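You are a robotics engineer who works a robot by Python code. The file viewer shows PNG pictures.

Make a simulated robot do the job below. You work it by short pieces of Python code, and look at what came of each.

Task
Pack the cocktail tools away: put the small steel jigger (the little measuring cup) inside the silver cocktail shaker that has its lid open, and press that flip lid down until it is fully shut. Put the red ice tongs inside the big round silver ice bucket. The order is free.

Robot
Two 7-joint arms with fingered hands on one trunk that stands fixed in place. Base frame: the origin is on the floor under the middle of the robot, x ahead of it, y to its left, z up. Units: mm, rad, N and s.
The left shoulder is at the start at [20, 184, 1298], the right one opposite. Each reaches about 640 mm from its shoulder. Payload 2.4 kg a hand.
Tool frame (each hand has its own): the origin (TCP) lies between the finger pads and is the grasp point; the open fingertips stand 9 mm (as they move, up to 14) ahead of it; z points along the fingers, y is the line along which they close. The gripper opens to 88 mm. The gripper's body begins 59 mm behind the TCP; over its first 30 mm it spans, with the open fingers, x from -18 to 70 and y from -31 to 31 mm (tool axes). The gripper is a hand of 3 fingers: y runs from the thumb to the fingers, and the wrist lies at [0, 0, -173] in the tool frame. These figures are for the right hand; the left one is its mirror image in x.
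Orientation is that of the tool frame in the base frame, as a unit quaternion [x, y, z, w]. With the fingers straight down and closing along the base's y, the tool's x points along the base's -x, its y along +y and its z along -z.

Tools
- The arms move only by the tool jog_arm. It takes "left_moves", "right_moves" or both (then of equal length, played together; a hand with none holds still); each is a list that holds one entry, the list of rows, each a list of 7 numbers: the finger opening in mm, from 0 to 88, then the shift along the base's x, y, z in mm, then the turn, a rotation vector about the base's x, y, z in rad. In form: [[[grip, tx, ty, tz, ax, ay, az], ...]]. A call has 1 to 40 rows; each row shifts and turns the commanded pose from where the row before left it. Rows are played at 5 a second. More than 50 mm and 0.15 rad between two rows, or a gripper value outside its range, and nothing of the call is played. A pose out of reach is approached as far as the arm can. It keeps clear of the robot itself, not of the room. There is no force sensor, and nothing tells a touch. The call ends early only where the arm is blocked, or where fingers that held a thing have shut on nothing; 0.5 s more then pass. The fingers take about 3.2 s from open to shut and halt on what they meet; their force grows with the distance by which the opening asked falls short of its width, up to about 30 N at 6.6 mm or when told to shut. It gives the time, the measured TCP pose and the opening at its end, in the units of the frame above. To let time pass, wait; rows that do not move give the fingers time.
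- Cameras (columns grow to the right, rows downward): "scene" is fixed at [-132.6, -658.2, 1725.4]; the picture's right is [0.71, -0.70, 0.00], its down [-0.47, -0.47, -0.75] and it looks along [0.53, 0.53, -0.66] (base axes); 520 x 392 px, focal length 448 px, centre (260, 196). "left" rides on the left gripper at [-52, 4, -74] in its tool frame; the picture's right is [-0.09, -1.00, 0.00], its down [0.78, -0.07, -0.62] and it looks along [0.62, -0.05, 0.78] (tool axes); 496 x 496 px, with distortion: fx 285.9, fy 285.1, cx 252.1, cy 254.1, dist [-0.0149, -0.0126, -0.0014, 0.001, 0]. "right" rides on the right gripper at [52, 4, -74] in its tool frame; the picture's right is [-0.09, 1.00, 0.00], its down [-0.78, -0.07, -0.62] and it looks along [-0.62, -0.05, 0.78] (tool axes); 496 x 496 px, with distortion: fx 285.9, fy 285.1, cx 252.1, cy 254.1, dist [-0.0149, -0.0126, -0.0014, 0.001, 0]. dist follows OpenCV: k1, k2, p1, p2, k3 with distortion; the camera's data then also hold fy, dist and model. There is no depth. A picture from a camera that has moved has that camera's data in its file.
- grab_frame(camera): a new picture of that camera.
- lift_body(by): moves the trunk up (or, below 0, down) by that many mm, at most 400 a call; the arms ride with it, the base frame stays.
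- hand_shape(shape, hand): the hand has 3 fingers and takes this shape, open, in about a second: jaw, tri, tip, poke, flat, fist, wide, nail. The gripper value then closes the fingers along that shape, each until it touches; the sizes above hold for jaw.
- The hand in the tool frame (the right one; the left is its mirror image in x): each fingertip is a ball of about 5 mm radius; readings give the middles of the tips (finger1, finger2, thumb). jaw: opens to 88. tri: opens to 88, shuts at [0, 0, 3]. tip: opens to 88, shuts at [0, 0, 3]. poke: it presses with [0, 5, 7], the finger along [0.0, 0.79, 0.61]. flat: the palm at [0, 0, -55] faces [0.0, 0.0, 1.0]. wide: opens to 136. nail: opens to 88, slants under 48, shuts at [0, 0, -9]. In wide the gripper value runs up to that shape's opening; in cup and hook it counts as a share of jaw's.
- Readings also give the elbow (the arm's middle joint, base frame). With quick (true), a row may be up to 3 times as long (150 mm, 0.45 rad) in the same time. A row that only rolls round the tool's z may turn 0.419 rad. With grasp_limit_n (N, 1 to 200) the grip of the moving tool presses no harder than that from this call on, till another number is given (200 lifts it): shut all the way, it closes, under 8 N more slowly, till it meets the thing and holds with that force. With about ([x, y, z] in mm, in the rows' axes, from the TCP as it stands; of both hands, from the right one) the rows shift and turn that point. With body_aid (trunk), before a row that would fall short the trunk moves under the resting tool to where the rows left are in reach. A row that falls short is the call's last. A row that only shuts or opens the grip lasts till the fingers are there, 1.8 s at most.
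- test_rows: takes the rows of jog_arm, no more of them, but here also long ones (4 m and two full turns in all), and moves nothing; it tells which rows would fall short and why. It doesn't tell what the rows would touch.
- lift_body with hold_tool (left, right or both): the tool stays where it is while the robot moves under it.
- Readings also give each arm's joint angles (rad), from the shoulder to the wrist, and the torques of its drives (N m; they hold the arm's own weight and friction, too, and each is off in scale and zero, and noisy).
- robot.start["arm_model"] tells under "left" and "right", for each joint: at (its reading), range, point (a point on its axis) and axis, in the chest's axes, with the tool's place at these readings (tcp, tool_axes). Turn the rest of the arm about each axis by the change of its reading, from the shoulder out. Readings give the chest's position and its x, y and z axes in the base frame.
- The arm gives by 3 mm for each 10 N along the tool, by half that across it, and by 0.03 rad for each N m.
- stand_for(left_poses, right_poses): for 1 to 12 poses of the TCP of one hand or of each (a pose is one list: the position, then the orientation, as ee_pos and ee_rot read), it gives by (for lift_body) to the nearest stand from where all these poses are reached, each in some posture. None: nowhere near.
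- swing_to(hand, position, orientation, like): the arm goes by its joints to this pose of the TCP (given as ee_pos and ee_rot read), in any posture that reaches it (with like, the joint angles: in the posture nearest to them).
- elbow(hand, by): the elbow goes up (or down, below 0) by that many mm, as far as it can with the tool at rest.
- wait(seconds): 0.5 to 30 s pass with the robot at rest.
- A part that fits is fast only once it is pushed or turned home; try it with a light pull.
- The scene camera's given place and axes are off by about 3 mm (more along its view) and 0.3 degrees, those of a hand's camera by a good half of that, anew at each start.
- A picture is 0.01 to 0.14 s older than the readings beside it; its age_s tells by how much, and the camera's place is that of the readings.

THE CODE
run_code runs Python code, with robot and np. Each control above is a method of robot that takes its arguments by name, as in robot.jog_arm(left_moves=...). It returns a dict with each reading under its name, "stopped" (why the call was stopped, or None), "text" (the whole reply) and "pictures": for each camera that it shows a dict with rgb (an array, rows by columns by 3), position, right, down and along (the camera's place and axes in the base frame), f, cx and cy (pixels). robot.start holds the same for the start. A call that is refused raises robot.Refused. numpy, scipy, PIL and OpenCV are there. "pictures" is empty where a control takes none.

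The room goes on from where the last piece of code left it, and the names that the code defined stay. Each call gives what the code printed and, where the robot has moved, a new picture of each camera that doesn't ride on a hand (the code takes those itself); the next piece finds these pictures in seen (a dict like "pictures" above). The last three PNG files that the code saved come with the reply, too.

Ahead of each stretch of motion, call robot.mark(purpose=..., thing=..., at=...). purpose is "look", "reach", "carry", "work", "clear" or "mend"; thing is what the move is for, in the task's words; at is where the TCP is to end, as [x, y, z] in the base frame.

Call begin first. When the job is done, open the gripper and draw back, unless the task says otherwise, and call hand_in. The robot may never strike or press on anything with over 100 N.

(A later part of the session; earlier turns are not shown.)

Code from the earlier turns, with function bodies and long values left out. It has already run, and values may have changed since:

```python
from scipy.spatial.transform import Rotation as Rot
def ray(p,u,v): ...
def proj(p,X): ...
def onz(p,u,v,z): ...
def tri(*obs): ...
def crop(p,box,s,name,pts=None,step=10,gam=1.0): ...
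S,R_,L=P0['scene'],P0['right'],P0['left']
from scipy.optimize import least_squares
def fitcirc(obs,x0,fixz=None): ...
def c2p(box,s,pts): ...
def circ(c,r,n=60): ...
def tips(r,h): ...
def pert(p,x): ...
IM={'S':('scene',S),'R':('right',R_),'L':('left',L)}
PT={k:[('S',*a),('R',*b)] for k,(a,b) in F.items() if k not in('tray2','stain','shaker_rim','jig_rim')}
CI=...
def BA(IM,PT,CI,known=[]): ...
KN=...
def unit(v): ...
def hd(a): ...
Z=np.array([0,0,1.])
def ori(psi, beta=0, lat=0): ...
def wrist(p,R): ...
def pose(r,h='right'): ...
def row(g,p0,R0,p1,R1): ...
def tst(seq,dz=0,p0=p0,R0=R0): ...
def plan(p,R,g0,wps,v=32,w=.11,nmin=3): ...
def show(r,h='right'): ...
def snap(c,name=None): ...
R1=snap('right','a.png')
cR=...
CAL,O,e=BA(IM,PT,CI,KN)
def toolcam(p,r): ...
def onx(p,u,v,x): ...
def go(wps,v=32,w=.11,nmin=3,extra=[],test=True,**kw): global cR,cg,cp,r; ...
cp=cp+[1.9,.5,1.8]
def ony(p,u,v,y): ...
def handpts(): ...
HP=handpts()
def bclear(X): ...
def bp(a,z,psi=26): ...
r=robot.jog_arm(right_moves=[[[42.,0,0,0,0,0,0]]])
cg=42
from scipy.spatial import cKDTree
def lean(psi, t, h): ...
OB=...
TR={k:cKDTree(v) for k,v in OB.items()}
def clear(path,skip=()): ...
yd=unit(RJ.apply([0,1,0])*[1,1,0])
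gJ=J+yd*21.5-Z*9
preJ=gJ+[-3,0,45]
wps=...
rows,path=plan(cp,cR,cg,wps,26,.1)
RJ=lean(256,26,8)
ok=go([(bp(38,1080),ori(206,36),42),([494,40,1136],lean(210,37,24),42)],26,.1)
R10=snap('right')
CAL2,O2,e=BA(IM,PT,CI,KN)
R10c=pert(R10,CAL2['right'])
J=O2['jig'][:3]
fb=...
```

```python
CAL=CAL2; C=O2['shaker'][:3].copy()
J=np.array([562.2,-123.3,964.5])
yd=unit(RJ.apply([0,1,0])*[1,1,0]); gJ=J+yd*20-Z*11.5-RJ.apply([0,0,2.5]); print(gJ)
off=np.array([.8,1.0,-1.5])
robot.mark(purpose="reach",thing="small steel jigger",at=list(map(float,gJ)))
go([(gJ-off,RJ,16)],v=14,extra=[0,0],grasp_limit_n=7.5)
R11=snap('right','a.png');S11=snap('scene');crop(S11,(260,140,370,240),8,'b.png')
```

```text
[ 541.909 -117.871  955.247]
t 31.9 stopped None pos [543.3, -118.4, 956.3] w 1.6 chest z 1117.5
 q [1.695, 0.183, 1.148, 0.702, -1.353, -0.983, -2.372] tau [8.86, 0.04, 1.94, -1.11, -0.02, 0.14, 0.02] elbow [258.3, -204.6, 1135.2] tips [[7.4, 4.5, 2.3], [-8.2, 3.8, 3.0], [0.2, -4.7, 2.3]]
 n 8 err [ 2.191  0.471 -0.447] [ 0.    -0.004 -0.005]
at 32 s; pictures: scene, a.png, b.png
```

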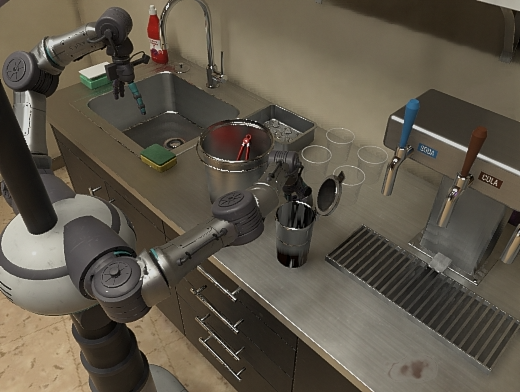

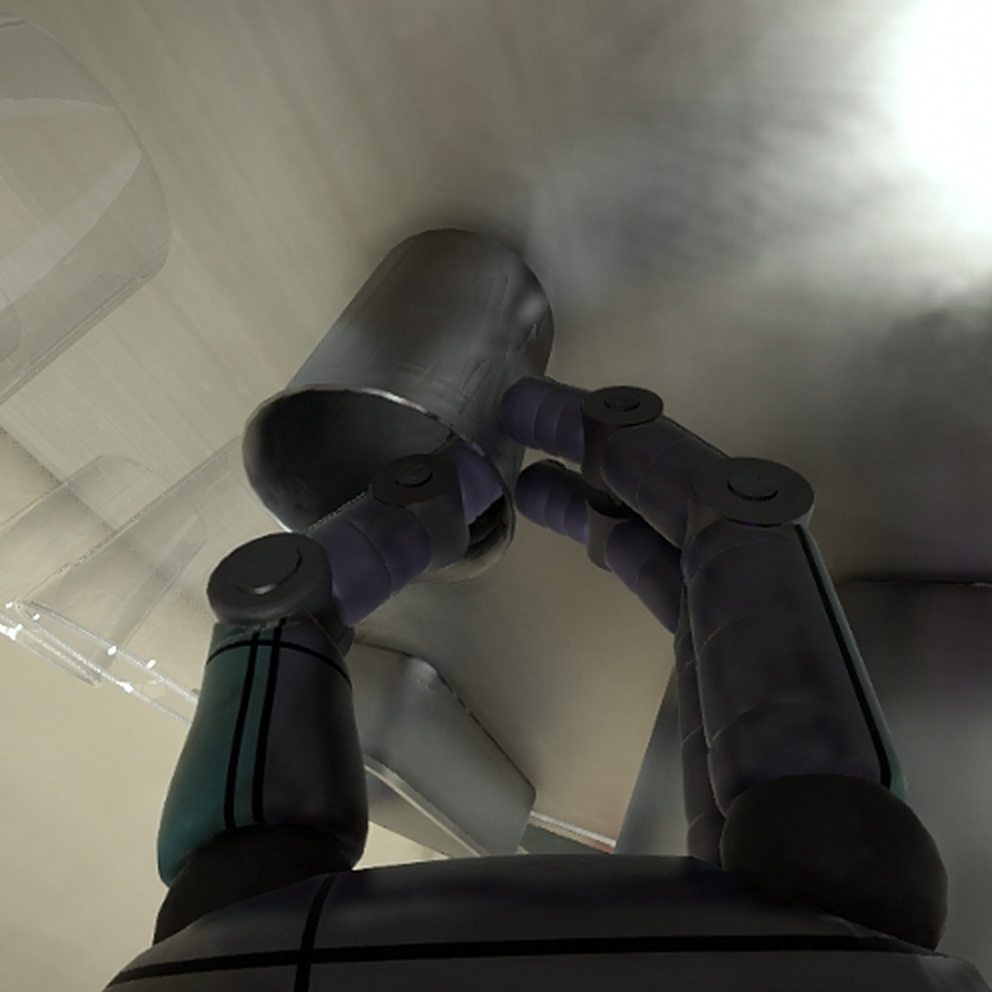

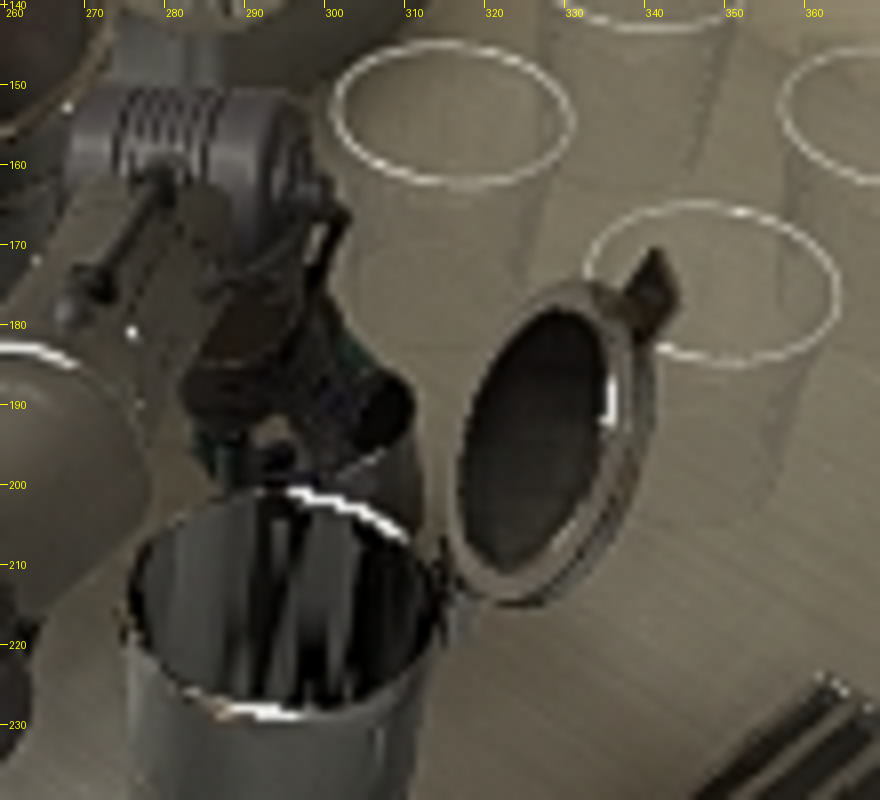

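```python
TC=toolcam(pert(R11,CAL['right']),r)
def jigpts(x,n=200):
    Q=Rot.from_rotvec([x[3],x[4],0]); return x[:3]+Q.apply(circ([0,0,0],20.9,n)),x[:3]+Q.apply(circ([0,0,50.3],18.8,n))
def fitjig(rim,bot):
    def res(x):
        a,b=jigpts(x,1500);return np.concatenate([cKDTree(proj(TC,a)).query(c2p((0,0),2,rim))[0],cKDTree(proj(TC,b)).query(c2p((0,0),2,bot))[0]])
    s=least_squares(res,[0,-20,-5,0,.1],x_scale=[1,1,1,.03,.03],diff_step=1e-3);return s.x,np.abs(s.fun).mean()
JX,e=fitjig([(244,450),(255,412),(285,391),(330,386),(390,396),(440,420),(485,460),(511,505),(505,555),(470,578),(270,510)],[(415,236),(450,229),(490,238),(525,263),(548,300),(553,330)]);print(JX,e)
crop(TC,(80,90,340,330),4,'a.png',np.vstack(jigpts(JX,36)),step=20)
print('knuckles',onx(TC,376,240,17),onx(TC,407,249,16),'thumb',onx(TC,133,283,10),onx(TC,103,297,9))
HP['jig']=np.vstack(jigpts(JX,24)); HP['fing']=np.array([[x,y,z] for x in(-17,17) for y in(-32,32) for z in(-35,-25)])
RS=lean(205,7,115)
wps=[([538,-119,1010],lean(252,26,8),0),([510,-135,1085],lean(236,21,12),0),([455,-180,1116],lean(218,11,40),0),([C[0]-2,C[1]+4,1112],RS,0)]
rows,path=plan(cp,cR,cg,wps,22,.09);clear(path)
print(robot.test_rows(right_moves=[rows])['text'])
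```

```text
[ -1.627 -18.972  -4.821  -0.217   0.167] 0.44275788055422954
knuckles [ 17.     24.332 -30.14 ] [ 16.     29.338 -32.036] thumb [ 10.    -23.298 -30.485] [  9.    -29.048 -33.093]
[ 541. -119.  964.] reach 448  bucket:wrist 32 shaker:cam 25 lid:cam 47 cups:jig 60 tap:wrist 165
[ 541. -119.  978.] reach 448  bucket:box 24 shaker:cam 24 lid:cam 38 cups:jig 59 tap:wrist 161
[ 539. -119.  998.] reach 448  bucket:box 25 shaker:cam 24 lid:cam 29 cups:jig 62 tap:wrist 159
[ 537. -119. 1019.] reach 448  bucket:box 23 shaker:cam 30 lid:cam 28 cups:jig 58 tap:wrist 158
[ 532. -122. 1039.] reach 448  bucket:box 33 shaker:cam 42 lid:cam 29 cups:jig 65 tap:wrist 158
[ 525. -126. 1058.] reach 449  bucket:fing 35 shaker:cam 56 lid:cam 38 cups:jig 78 tap:wrist 158
[ 517. -131. 1076.] reach 449  bucket:fing 40 shaker:cam 71 lid:cam 49 cups:jig 92 tap:wrist 157
[ 507. -137. 1088.] reach 449  bucket:fing 50 shaker:tips 72 lid:fing 57 cups:jig 106 tap:fing 153
[ 496. -145. 1098.] reach 448  bucket:tips 59 shaker:jig 57 lid:jig 47 cups:jig 120 tap:fing 149
[ 484. -155. 1106.] reach 447  bucket:tips 69 shaker:jig 42 lid:jig 36 cups:jig 134 tap:body 147
[ 472. -166. 1112.] reach 445  bucket:tips 80 shaker:jig 29 lid:jig 28 cups:jig 149 tap:fing 145
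[ 459. -176. 1116.] reach 444  bucket:tips 91 shaker:jig 21 lid:jig 25 cups:jig 163 tap:wrist 141
[ 447. -186. 1116.] reach 441  bucket:tips 101 shaker:jig 18 lid:jig 23 cups:jig 177 tap:wrist 137
[ 435. -196. 1116.] reach 439  bucket:tips 112 shaker:jig 16 lid:jig 25 cups:jig 191 tap:wrist 135
[ 422. -205. 1114.] reach 437  bucket:tips 122 shaker:jig 22 lid:jig 30 cups:jig 205 tap:wrist 129
[ 414. -211. 1113.] reach 435  bucket:tips 130 shaker:jig 30 lid:jig 34 cups:jig 215 tap:wrist 125
[ 410. -214. 1112.] reach 435  bucket:tips 133 shaker:jig 26 lid:jig 35 cups:jig 220 tap:wrist 123
every row is in reach
right fingertips at the last pose, as now bent (base frame): [[401.0, -213.0, 1108.0], [415.0, -206.0, 1108.0], [412.0, -217.0, 1108.0]]
at 32 s; pictures: scene, a.png
```

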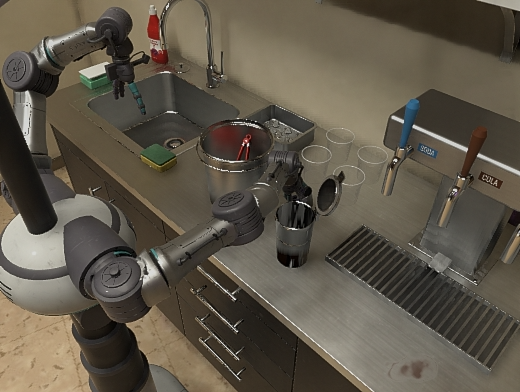

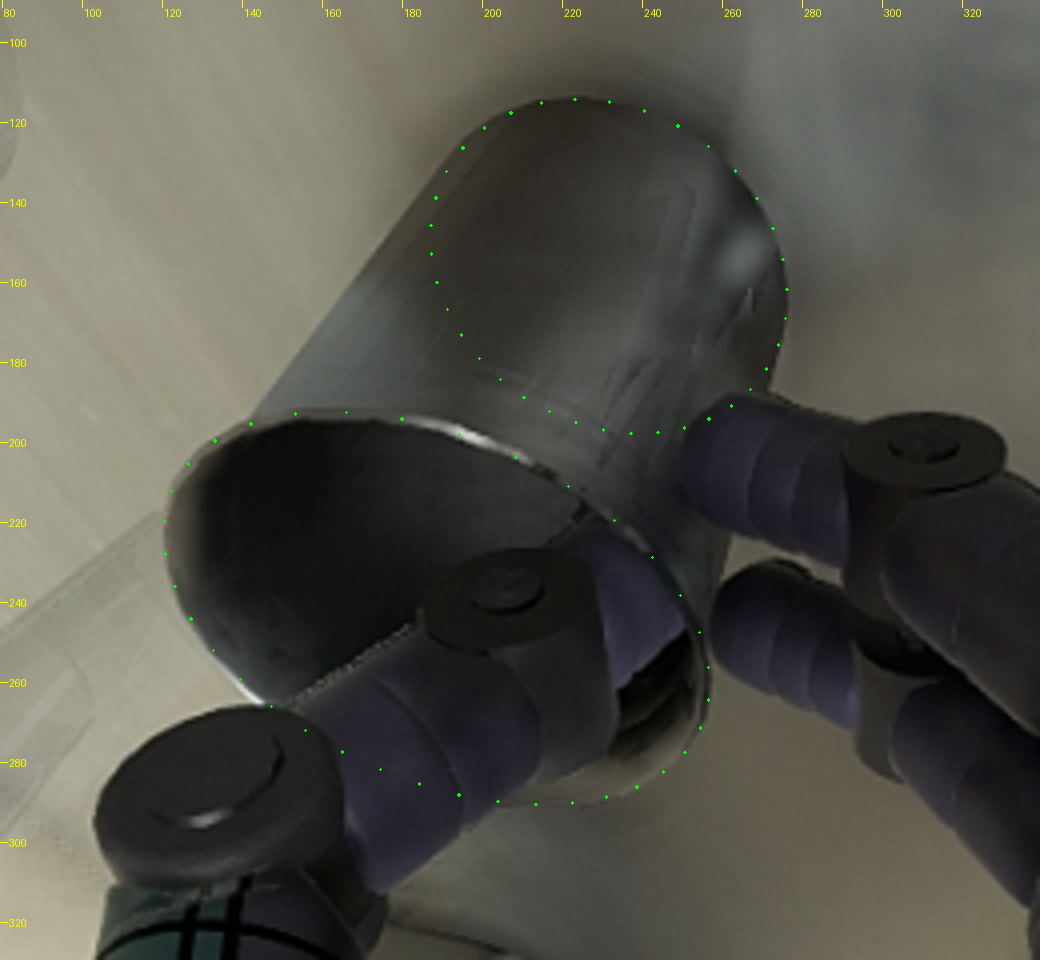

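```python
RS=lean(205,3,115)
aS=C+hd(115)*4
wps=[([539,-119,1010],lean(252,26,8),0),([510,-133,1085],lean(236,21,12),0),([453,-176,1118],lean(218,11,25),0),([aS[0],aS[1],1108],RS,0)]
robot.mark(purpose="carry",thing="small steel jigger",at=[float(aS[0]),float(aS[1]),992.])
go(wps,20,.08,grasp_limit_n=10)
R12=snap('right');R12c=pert(R12,CAL['right']);p_,Q_=pose(r)
crop(R12c,(0,0,496,496),2,'a.png',np.vstack([circ(C,43.2,60),circ([C[0],C[1],917],36.5,60),p_+Q_.apply(np.vstack(jigpts(JX,24)))]),step=20)
S12=snap('scene');crop(S12,(240,120,370,270),7,'b.png')
```

```text
t 35.9 stopped None pos [411.3, -213.2, 1105.0] w 1.0 chest z 1118.8
 q [2.164, 0.531, 1.114, 1.011, -1.023, -1.738, -1.595] tau [6.78, -1.02, 2.26, -1.1, -0.01, 0.01, -0.02] elbow [207.6, -283.9, 1227.2] tips [[7.5, 3.0, 2.9], [-8.2, 3.8, 3.0], [0.2, -4.7, 2.3]]
 n 18 err [ 0.869  1.149 -3.   ] [-0.002  0.002  0.001]
at 36 s; pictures: scene, a.png, b.png
```

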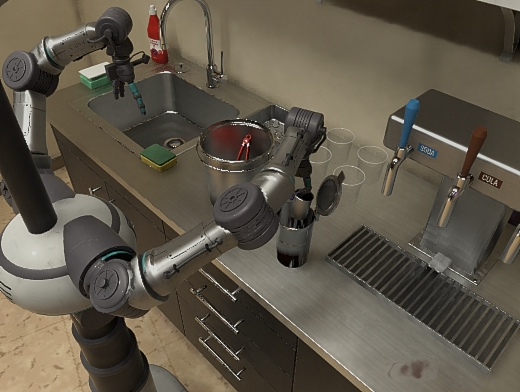

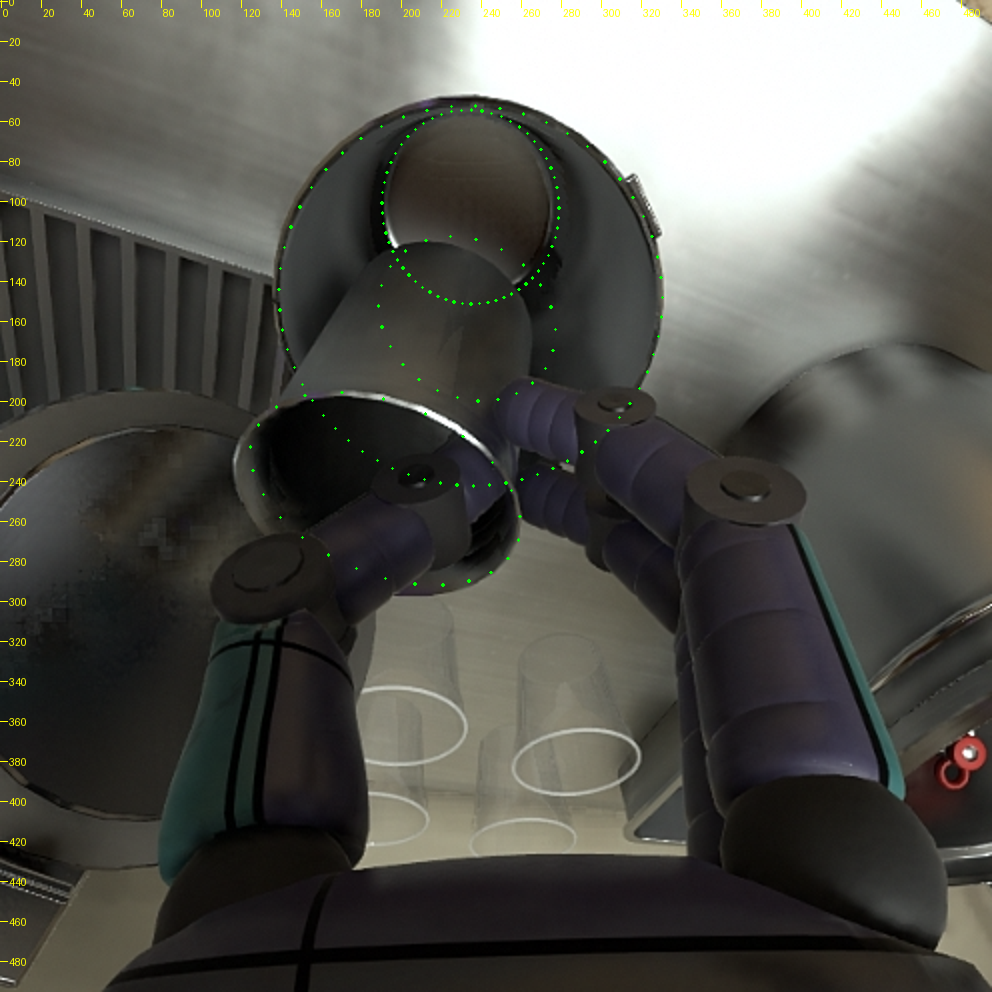

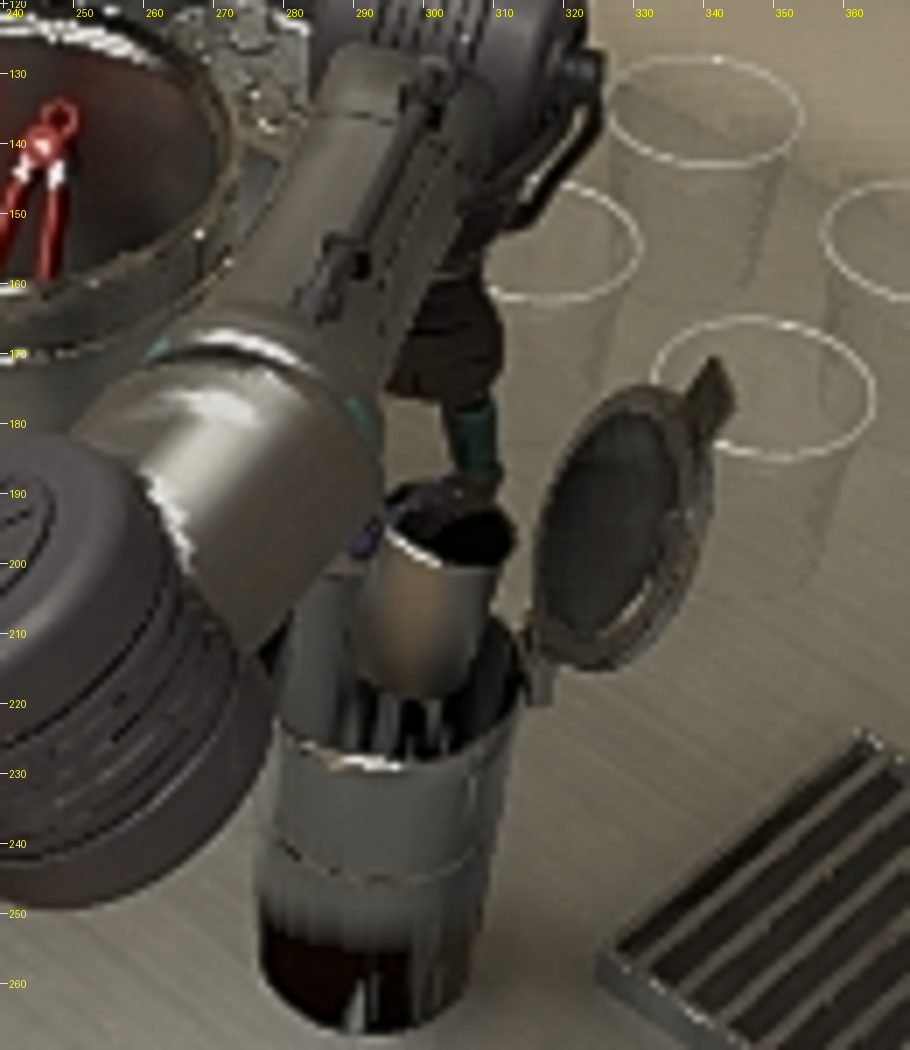

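```python
IM['R12']=('right',R12)
rim12=c2p((0,0),2,[(285,370),(274,300),(287,220),(325,157),(390,111),(470,96),(545,112),(605,155),(645,220),(662,300),(650,370)])
CI['shaker'][0].append(('R12',rim12))
CAL2,O2,e=BA(IM,PT,CI,KN);print(CAL2,e,O2['shaker'])
R12c=pert(R12,CAL2['right'])
fc=fitcirc([(R12c,rim12)],[412,-218,1050,43],fixz=O2['shaker'][2]);print(fc)
TC=toolcam(R12c,r);print(TC['position'],toolcam(R12,r)['position'])
JX,e=fitjig([(235,465),(246,428),(280,403),(335,393),(390,401),(440,422),(490,462),(518,510),(512,555),(470,588),(420,595),(260,520)],[(395,249),(430,241),(470,250),(505,277),(527,315),(532,350)]);print(JX,e)
p_,Q_=pose(r); print('mouth in tool',Q_.inv().apply(np.r_[fc[0][:2],O2['shaker'][2]]-p_))
def sclear(X,c):
    X=X[X[:,2]<1052]
    return 99 if len(X)==0 else (np.interp(X[:,2],[916,1050],[35.5,42.2])-np.hypot(X[:,0]-c[0],X[:,1]-c[1])).min()
parts={'jig':np.vstack(jigpts(JX,36)),'kn':np.array([[x,29.5,-31] for x in(-16,16)]+[[x,-30,-32] for x in(-9,9)]),'base':np.array([[x,30,-55] for x in(-16,16)]+[[x,-31,-55] for x in(-9,9)])}
c=O2['shaker']
for t in [3,6,9]:
  for s in [4,5,6,7,8]:
    Q=lean(205,t,115);p=np.r_[c[:2],992]+hd(115)*s
    print(t,s,{k:round(sclear(p+Q.apply(v),c),1) for k,v in parts.items()},'low',(p+Q.apply(parts['jig']))[:,2].min().round())
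crop(TC,(80,30,350,330),3,'a.png',np.vstack(jigpts(JX,36)+(Q_.inv().apply(circ(c,c[3])-p_),)),step=20)
```

```text
{'scene': array([  0.837,   0.943, -11.123,  -0.001,   0.001,  -0.005]), 'right': array([-0.036,  1.558,  3.958,  0.001, -0.001, -0.004]), 'left': array([ 5.015,  0.68 ,  0.429, -0.001, -0.   ,  0.004])} 0.7942975435373832 [ 411.089 -218.639 1051.149   43.133]
(array([ 411.693, -218.661, 1050.129,   43.555]), np.float64(0.4335620763189919))
[ 49.396   3.876 -72.99 ] [ 53.054   4.224 -75.133]
[ -1.151 -19.264  -7.242  -0.129   0.141] 0.6949273127448001
mouth in tool [ 1.807 -7.897 53.519]
3 4 {'jig': np.float64(3.2), 'kn': np.float64(5.3), 'base': np.float64(7.2)} low 945.0
3 5 {'jig': np.float64(4.2), 'kn': np.float64(4.4), 'base': np.float64(6.3)} low 945.0
3 6 {'jig': np.float64(5.2), 'kn': np.float64(3.5), 'base': np.float64(5.4)} low 945.0
3 7 {'jig': np.float64(6.2), 'kn': np.float64(2.6), 'base': np.float64(4.5)} low 945.0
3 8 {'jig': np.float64(7.2), 'kn': np.float64(1.7), 'base': np.float64(3.6)} low 945.0
6 4 {'jig': np.float64(3.1), 'kn': np.float64(6.9), 'base': np.float64(8.1)} low 944.0
6 5 {'jig': np.float64(4.1), 'kn': np.float64(6.0), 'base': np.float64(9.0)} low 944.0
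6 6 {'jig': np.float64(5.1), 'kn': np.float64(5.1), 'base': np.float64(8.1)} low 944.0
6 7 {'jig': np.float64(6.1), 'kn': np.float64(4.2), 'base': np.float64(7.2)} low 944.0
6 8 {'jig': np.float64(7.1), 'kn': np.float64(3.3), 'base': np.float64(6.3)} low 944.0
9 4 {'jig': np.float64(3.0), 'kn': np.float64(8.6), 'base': np.float64(5.4)} low 942.0
9 5 {'jig': np.float64(4.0), 'kn': np.float64(7.7), 'base': np.float64(6.4)} low 942.0
9 6 {'jig': np.float64(5.0), 'kn': np.float64(6.8), 'base': np.float64(7.4)} low 942.0
9 7 {'jig': np.float64(6.0), 'kn': np.float64(5.9), 'base': np.float64(8.3)} low 942.0
9 8 {'jig': np.float64(7.0), 'kn': np.float64(5.0), 'base': np.float64(9.1)} low 942.0
at 36 s; pictures: a.png
```

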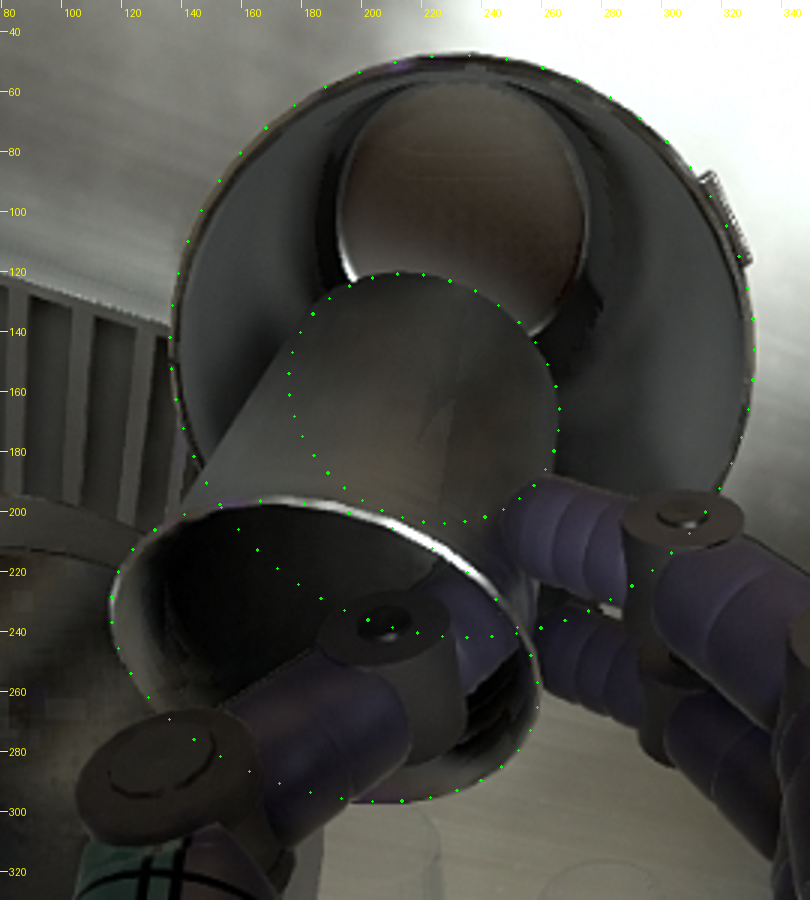

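```python
CAL=CAL2; C=np.array([411.4,-218.6,1050.8])
RS=lean(205,6,115); tg=np.r_[C[:2],989]+hd(115)*5.5
off=np.array([.9,1.0,-2.0])
robot.mark(purpose="carry",thing="small steel jigger",at=list(map(float,tg)))
go([(tg-off,RS,0)],14,.08)
R13=snap('right','a.png');S13=snap('scene');crop(S13,(240,130,370,280),7,'b.png')
```

```text
t 38.4 stopped None pos [407.0, -212.8, 990.4] w 1.0 chest z 1117.0
 q [1.972, 0.668, 1.059, 1.285, -1.093, -1.419, -1.517] tau [7.3, -0.64, 2.65, -0.92, 0.03, 0.02, 0.05] elbow [210.0, -316.8, 1186.1] tips [[7.5, 3.0, 2.9], [-8.2, 3.8, 3.0], [0.2, -4.7, 2.3]]
 n 11 err [-1.176  1.815 -0.6  ] [-0.    -0.001  0.002]
at 38 s; pictures: scene, a.png, b.png
```

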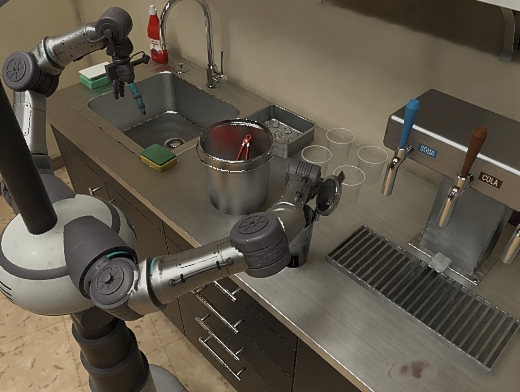

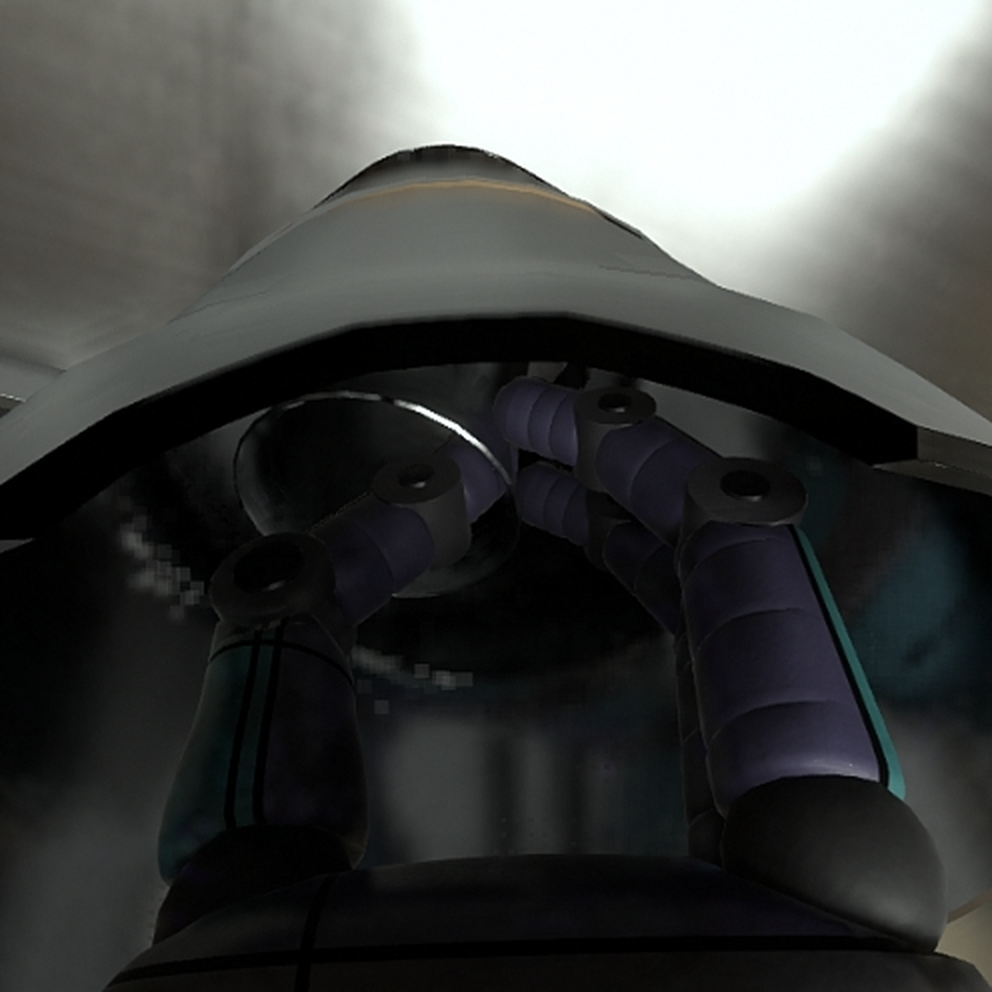

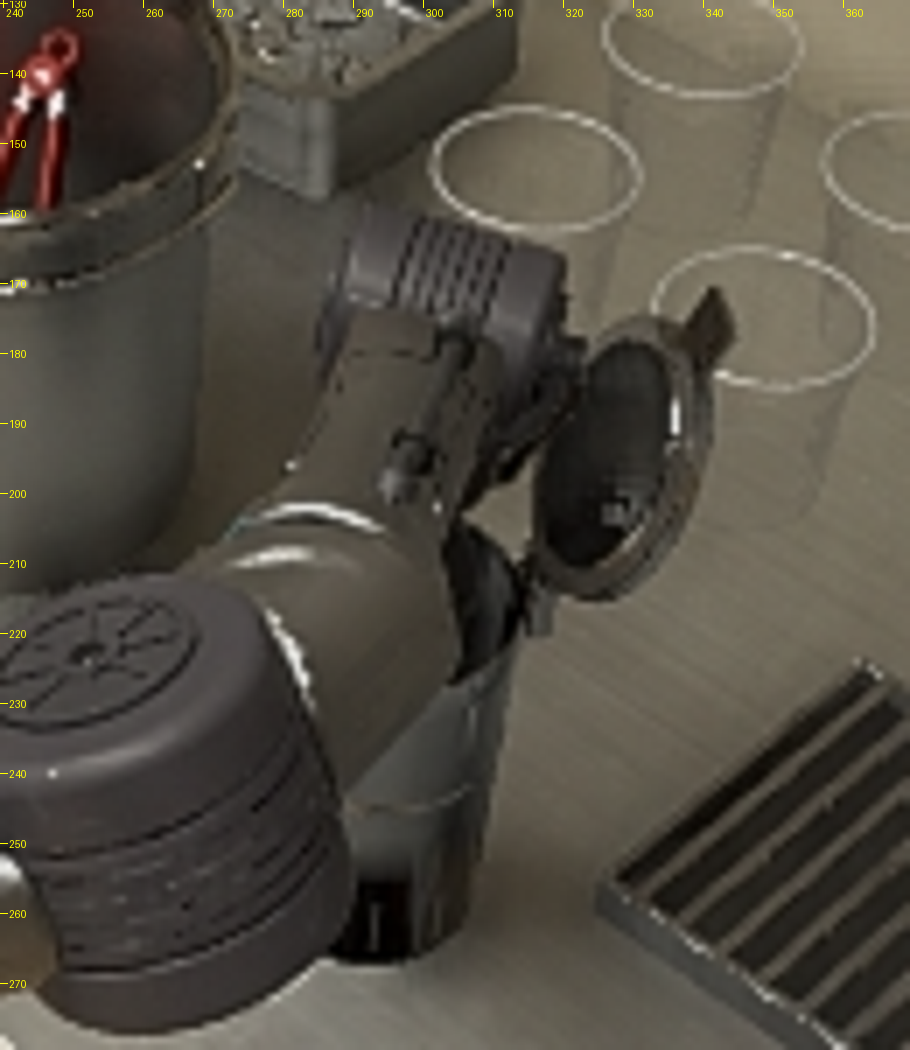

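```python
robot.mark(purpose="clear",thing="small steel jigger",at=[411.,-217.,1075.])
sh_=hd(305)*3.5
r=robot.jog_arm(right_moves=[[[8.,float(sh_[0]),float(sh_[1]),0,0,0,0],[8.,0,0,0,0,0,0]]]);cp=cp+sh_;cg=8;show(r)
R14=snap('right');crop(R14,(0,0,496,496),2,'a.png',gam=.55,step=50)
```

```text
t 39.3 stopped None pos [409.5, -216.5, 988.8] w 5.8 chest z 1117.0
 q [1.967, 0.668, 1.058, 1.265, -1.091, -1.421, -1.534] tau [7.66, -0.77, 2.68, -1.07, 0.04, -0.05, 0.01] elbow [210.8, -315.0, 1185.1] tips [[8.5, 5.1, 3.7], [-7.4, 5.6, 2.2], [0.2, -6.8, 2.0]]
at 39 s; pictures: scene, a.png
```

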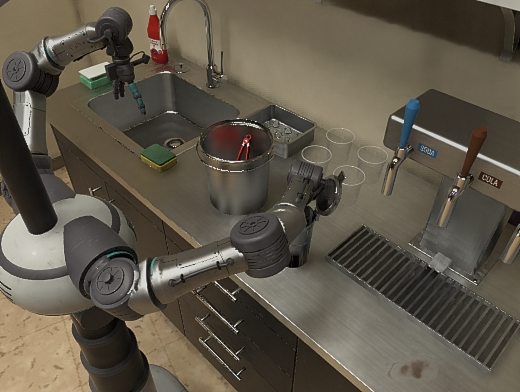

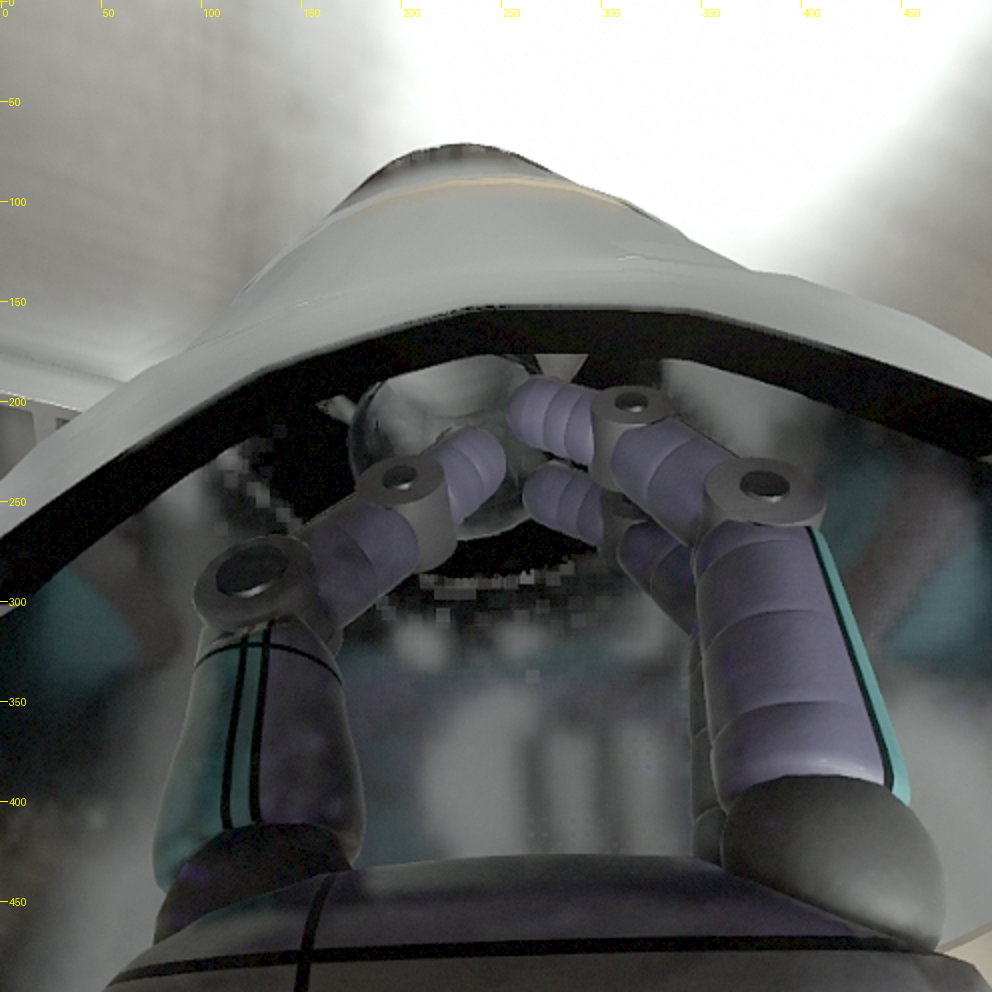

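```python
robot.mark(purpose="clear",thing="small steel jigger",at=[410.,-216.,1092.])
go([([cp[0],cp[1],1094],RS,8)],20,.08)
R15=snap('right');R15c=pert(R15,CAL['right']);crop(R15c,(0,0,496,496),2,'a.png',circ(C,43.2),gam=.7,step=20)
S15=snap('scene');crop(S15,(240,130,370,280),7,'b.png')
```

```text
t 41.4 stopped None pos [409.8, -215.5, 1094.0] w 8.2 chest z 1117.1
 q [2.136, 0.572, 1.133, 1.04, -1.009, -1.716, -1.595] tau [7.12, -1.55, 2.2, -0.89, 0.04, -0.05, 0.0] elbow [204.3, -295.3, 1222.8] tips [[7.1, 9.5, 3.8], [-8.3, 9.6, 4.0], [0.6, -10.1, 1.3]]
 n 8 err [-0.383  1.982  0.   ] [ 0.    -0.003 -0.   ]
at 41 s; pictures: scene, a.png, b.png
```

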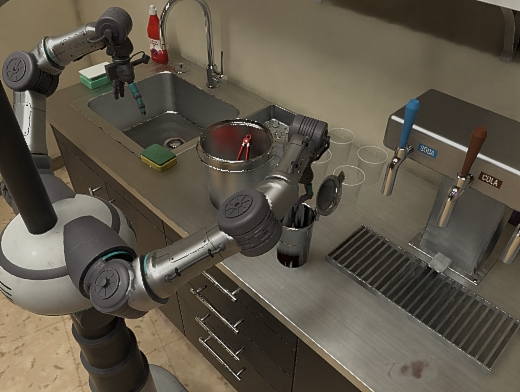

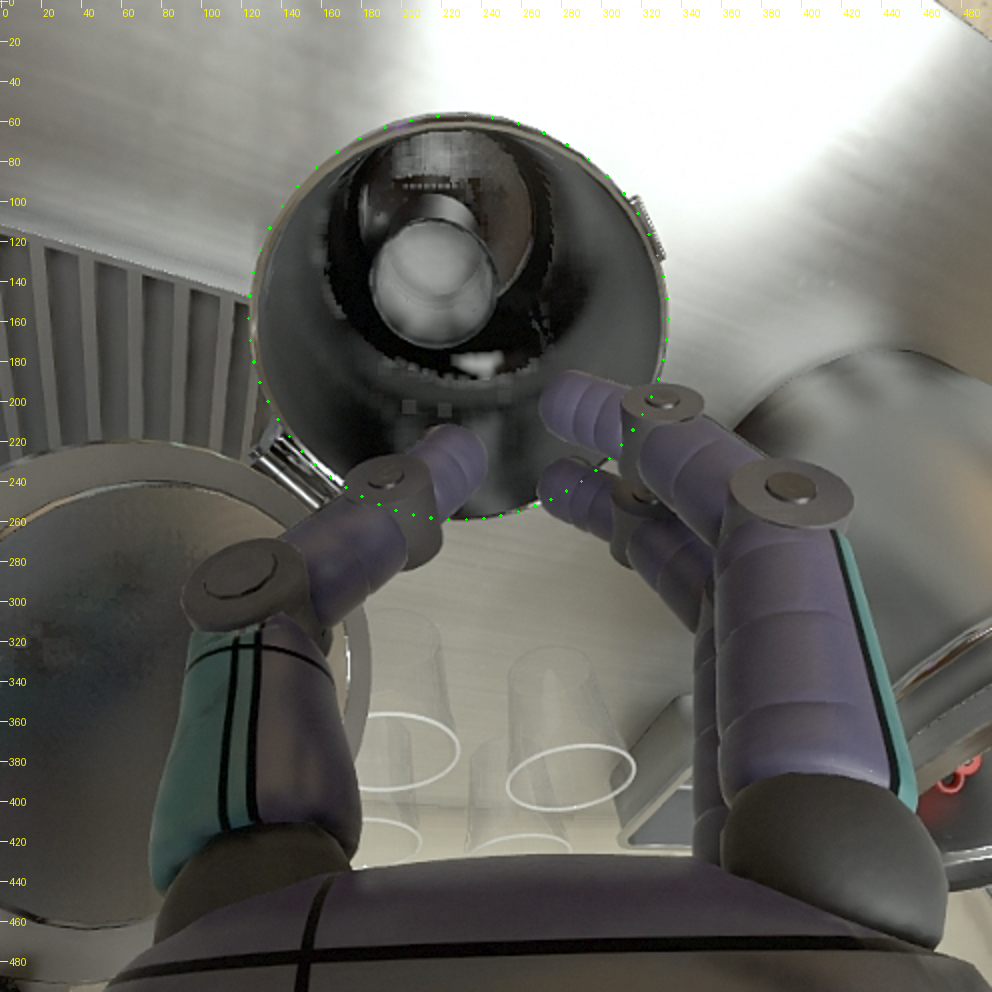

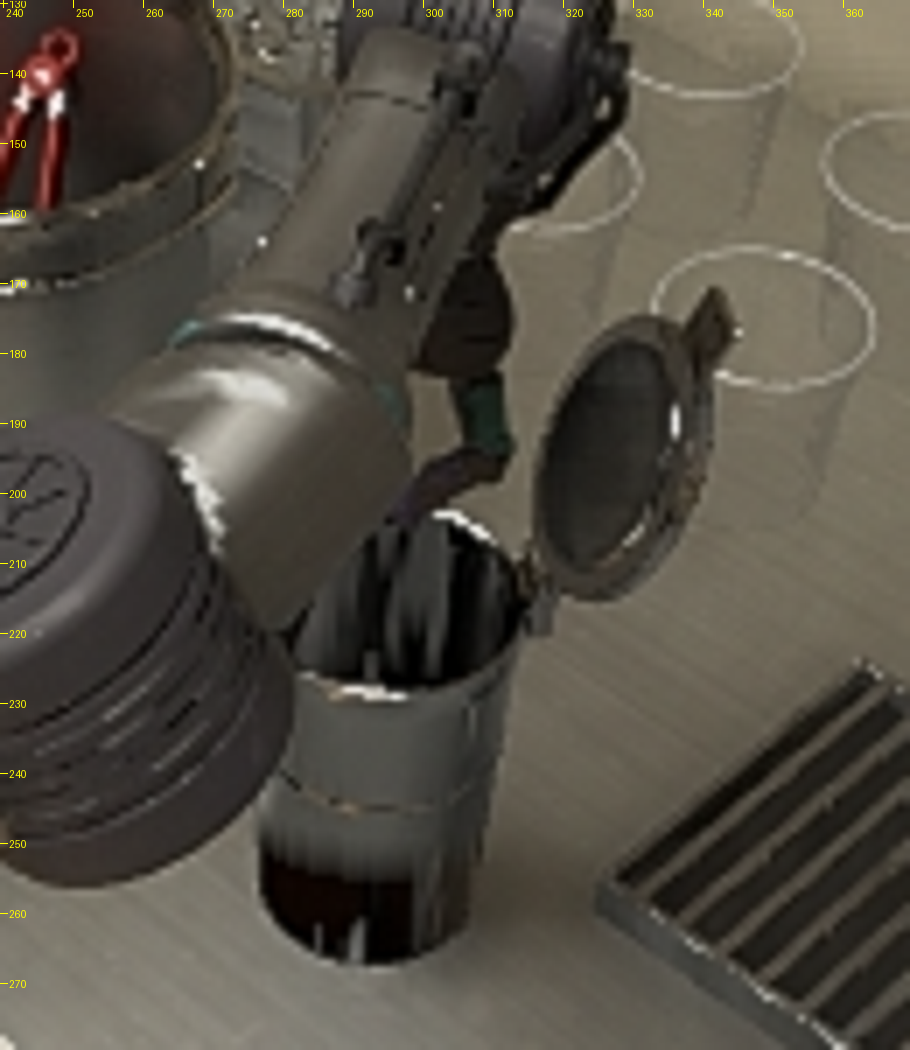

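```python
Sc,Rc,R1c,R12c=pert(S,CAL['scene']),pert(R_,CAL['right']),pert(R1,CAL['right']),pert(R12,CAL['right'])
print('pin end',tri((R15c,127.5,227),(R1c,304.5,290.5)))
print('catch',tri((R15c,325,112),(R1c,368.5,232.5),(R12c,322,102)))
t1=tri((Sc,341.8,170.5),(Rc,288,275.3),(R1c,306.7,397.4));t2=tri((Sc,344.6,177),(Rc,275,270),(R1c,287.8,392.5));print(t1,t2)
def lidpts(x,X):
    # x: heading, hinge radius, hinge height over rim, angle; X in shut-lid axes (toward hinge, along pin, up) from the mouth's middle
    n=hd(x[0]);a=np.cross(Z,n);Hh=C+n*x[1]+Z*x[2]
    W=C+np.array(X,float)@np.array([n,a,Z])
    return Hh+Rot.from_rotvec(a*np.radians(x[3])).apply(W-Hh)
obs=[(R1c,c2p((255,270),7,[(330,167),(420,180),(500,250),(565,370),(588,500),(570,630),(510,725),(430,764),(230,690),(165,580),(135,450),(150,320),(210,215)])),
(Rc,c2p((255,130),7,[(200,580),(290,610),(370,700),(403,810),(380,905),(300,950),(115,850),(80,740),(110,630)])),
(R15c,c2p((0,0),2,[(5,462),(120,440),(220,457),(290,500),(370,650),(358,725)])),
(R12c,c2p((0,0),2,[(5,418),(130,389),(220,404),(10,853),(90,870)]))]
def res(x):
    W=lidpts(x,circ([0,0,0],x[4],1500));return np.concatenate([cKDTree(proj(p,W)).query(pt)[0]*np.linalg.norm(W[0]-p['position'])/286 for p,pt in obs])
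s=least_squares(res,[-37,48,4,115,44.5],diff_step=1e-3);LX=s.x;print(LX,np.abs(s.fun).mean())
n_=hd(LX[0]);ax=np.cross(Z,n_);H=C+n_*LX[1]+Z*LX[2]
def tolid(W,ang=None): return (H+Rot.from_rotvec(-ax*np.radians(LX[3] if ang is None else ang)).apply(W-H)-C)@np.array([n_,ax,Z]).T
print('H',H,'tab',tolid(t1[0]),tolid(t2[0]))
LP=np.vstack([circ([0,0,0],LX[4],48),circ([0,0,8],LX[4],48)])
crop(R1c,(255,270,375,405),7,'a.png',np.vstack([lidpts(LX,LP),H+ax*10,H-ax*10]))
crop(Sc,(295,160,360,230),13,'b.png',np.vstack([lidpts(LX,LP),H+ax*10,H-ax*10]),gam=.7)
```

```text
pin end (array([ 442.938, -256.195, 1057.359]), [0.3, 0.3])
catch (array([ 375.322, -192.45 , 1047.29 ]), [0.2, 0.2, 0.2])
(array([ 495.367, -265.961, 1154.116]), [0.1, 0.0, 0.0]) (array([ 481.053, -284.579, 1155.728]), [0.5, 0.7, 0.4])
[-36.938  48.756   5.15  116.424  43.997] 0.774727250805416
H [ 450.37 -247.9  1055.95] tab [-59.989  12.605   3.394] [-61.32  -10.878   2.45 ]
at 41 s; pictures: a.png, b.png
```

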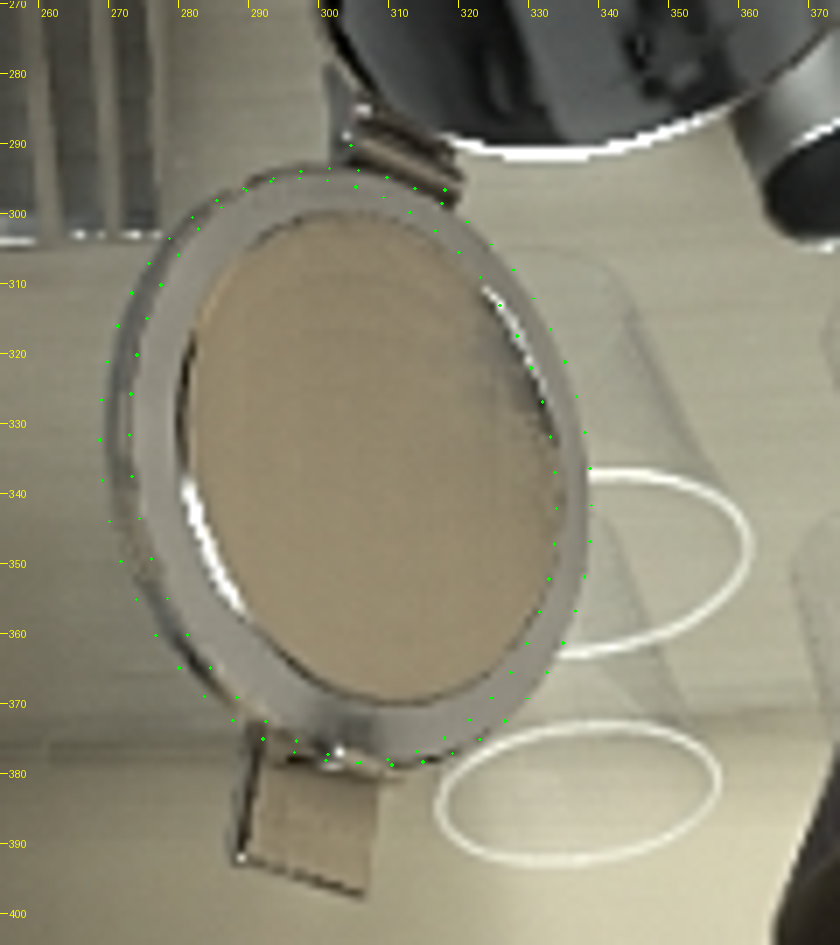

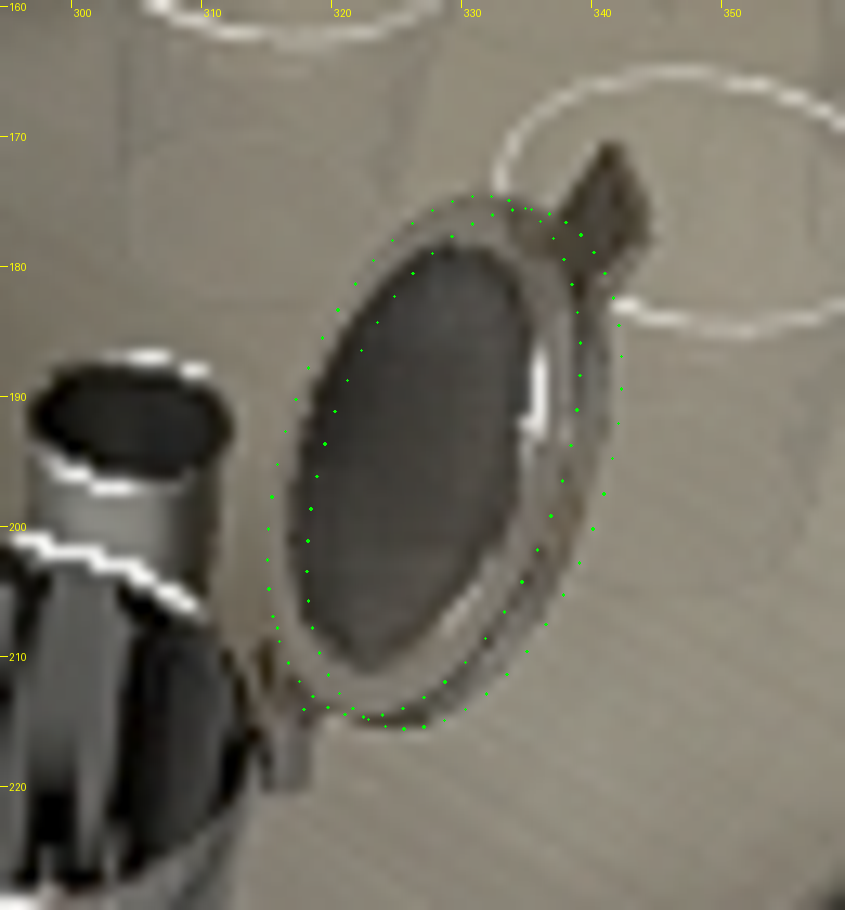

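```python
F1=np.array([7.5,4,3.8])
def arc(th):
    rr=np.interp(th,[10,70,130],[80,99,99]); zt=np.interp(th,[40,80],[8,6])
    t=np.interp(th,[0,30,60,90,122],[0,2,8,19,32])
    Q=lean(148,t,-8)
    x=LX.copy();x[3]=th
    return lidpts(x,[-(rr-LX[1]),0,zt+5])-Q.apply(F1),Q
HP.pop('jig',None)
OB['lid']=lidpts(LX,np.vstack([circ([0,0,z],rr,50) for rr in(5,15,25,35,44) for z in(0,8)]+[[[-s,y,4] for s in(46,51,56,61) for y in(-12,-6,0,6,12)]]+[[[-47,y,-9] for y in(-10,0,10)]]));TR['lid']=cKDTree(OB['lid'])
pb,Qb=arc(121);print(pb)
wps=[([425,-229,1145],lean(183,13,20),8),([458,-254,1178],lean(160,26,-3),8),([497,-283,1176],lean(149,33,-8),8),(pb,Qb,8)]
rows,path=plan(cp,cR,cg,wps,18,.12);clear(path,skip=('bucket','cups'))
for p,Q in path: print(round(TR['lid'].query(p+Q.apply(r['right_fingertips']+[[8,20,-7],[-8,20,-7],[0,-20,-8]]))[0].min()-5.5),end=' ')
print();A=[arc(t) for t in range(115,-1,-10)]+[arc(0)];clear(A,skip=('bucket','cups','lid'))
print(robot.test_rows(right_moves=[rows+plan(pb,Qb,8,[(p,Q,8) for p,Q in A],14,.1)[0]])['text'])
```

```text
[ 496.635 -288.537 1143.771]
[ 411. -218. 1099.] reach 426  shaker:tips 43 lid:tips 33 tap:wrist 125
[ 412. -219. 1108.] reach 424  shaker:tips 51 lid:tips 36 tap:wrist 127
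[ 416. -222. 1122.] reach 423  shaker:tips 63 lid:tips 38 tap:wrist 130
[ 420. -225. 1134.] reach 422  shaker:tips 73 lid:fing 37 tap:fing 127
[ 425. -229. 1145.] reach 421  shaker:tips 83 lid:tips 38 tap:fing 123
[ 431. -233. 1155.] reach 421  shaker:tips 92 lid:tips 31 tap:fing 118
[ 437. -239. 1165.] reach 422  shaker:tips 101 lid:tips 25 tap:fing 112
[ 446. -245. 1173.] reach 424  shaker:tips 108 lid:tips 24 tap:fing 105
[ 456. -253. 1178.] reach 426  shaker:tips 113 lid:tips 25 tap:tips 93
[ 470. -262. 1178.] reach 430  shaker:tips 115 lid:tips 17 tap:tips 78
[ 484. -272. 1177.] reach 436  shaker:tips 119 lid:tips 12 tap:tips 62
[ 497. -283. 1176.] reach 442  shaker:tips 124 lid:tips 9 tap:tips 46
[ 497. -287. 1161.] reach 438  shaker:tips 113 lid:tips 8 tap:tips 43
[ 497. -288. 1149.] reach 435  shaker:tips 104 lid:tips 10 tap:tips 42
[ 497. -289. 1144.] reach 434  shaker:tips 100 lid:tips 9 tap:tips 42
40 43 47 49 45 42 38 33 28 22 14 12 2 -4 -3 
[ 490. -283. 1149.] reach 436  shaker:tips 99 tap:tips 51
[ 478. -274. 1156.] reach 438  shaker:tips 98 tap:tips 66
[ 464. -264. 1159.] reach 439  shaker:tips 97 tap:tips 83
[ 451. -253. 1160.] reach 438  shaker:tips 96 tap:tips 100
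[ 438. -243. 1158.] reach 435  shaker:tips 95 tap:box 112
[ 426. -234. 1152.] reach 431  shaker:tips 91 tap:box 122
[ 416. -226. 1142.] reach 424  shaker:tips 82 tap:box 131
[ 407. -220. 1130.] reach 416  shaker:tips 71 tap:box 139
[ 400. -215. 1117.] reach 410  shaker:tips 58 tap:box 145
[ 396. -211. 1103.] reach 404  shaker:tips 44 tap:box 150
[ 393. -209. 1089.] reach 397  shaker:tips 29 tap:box 152
[ 391. -208. 1075.] reach 393  shaker:tips 16 tap:box 154
[ 391. -207. 1068.] reach 391  shaker:tips 9 tap:box 154
every row is in reach
right fingertips at the last pose, as now bent (base frame): [[389.0, -193.0, 1062.0], [402.0, -202.0, 1062.0], [385.0, -214.0, 1064.0]]
at 41 s; pictures: scene
```

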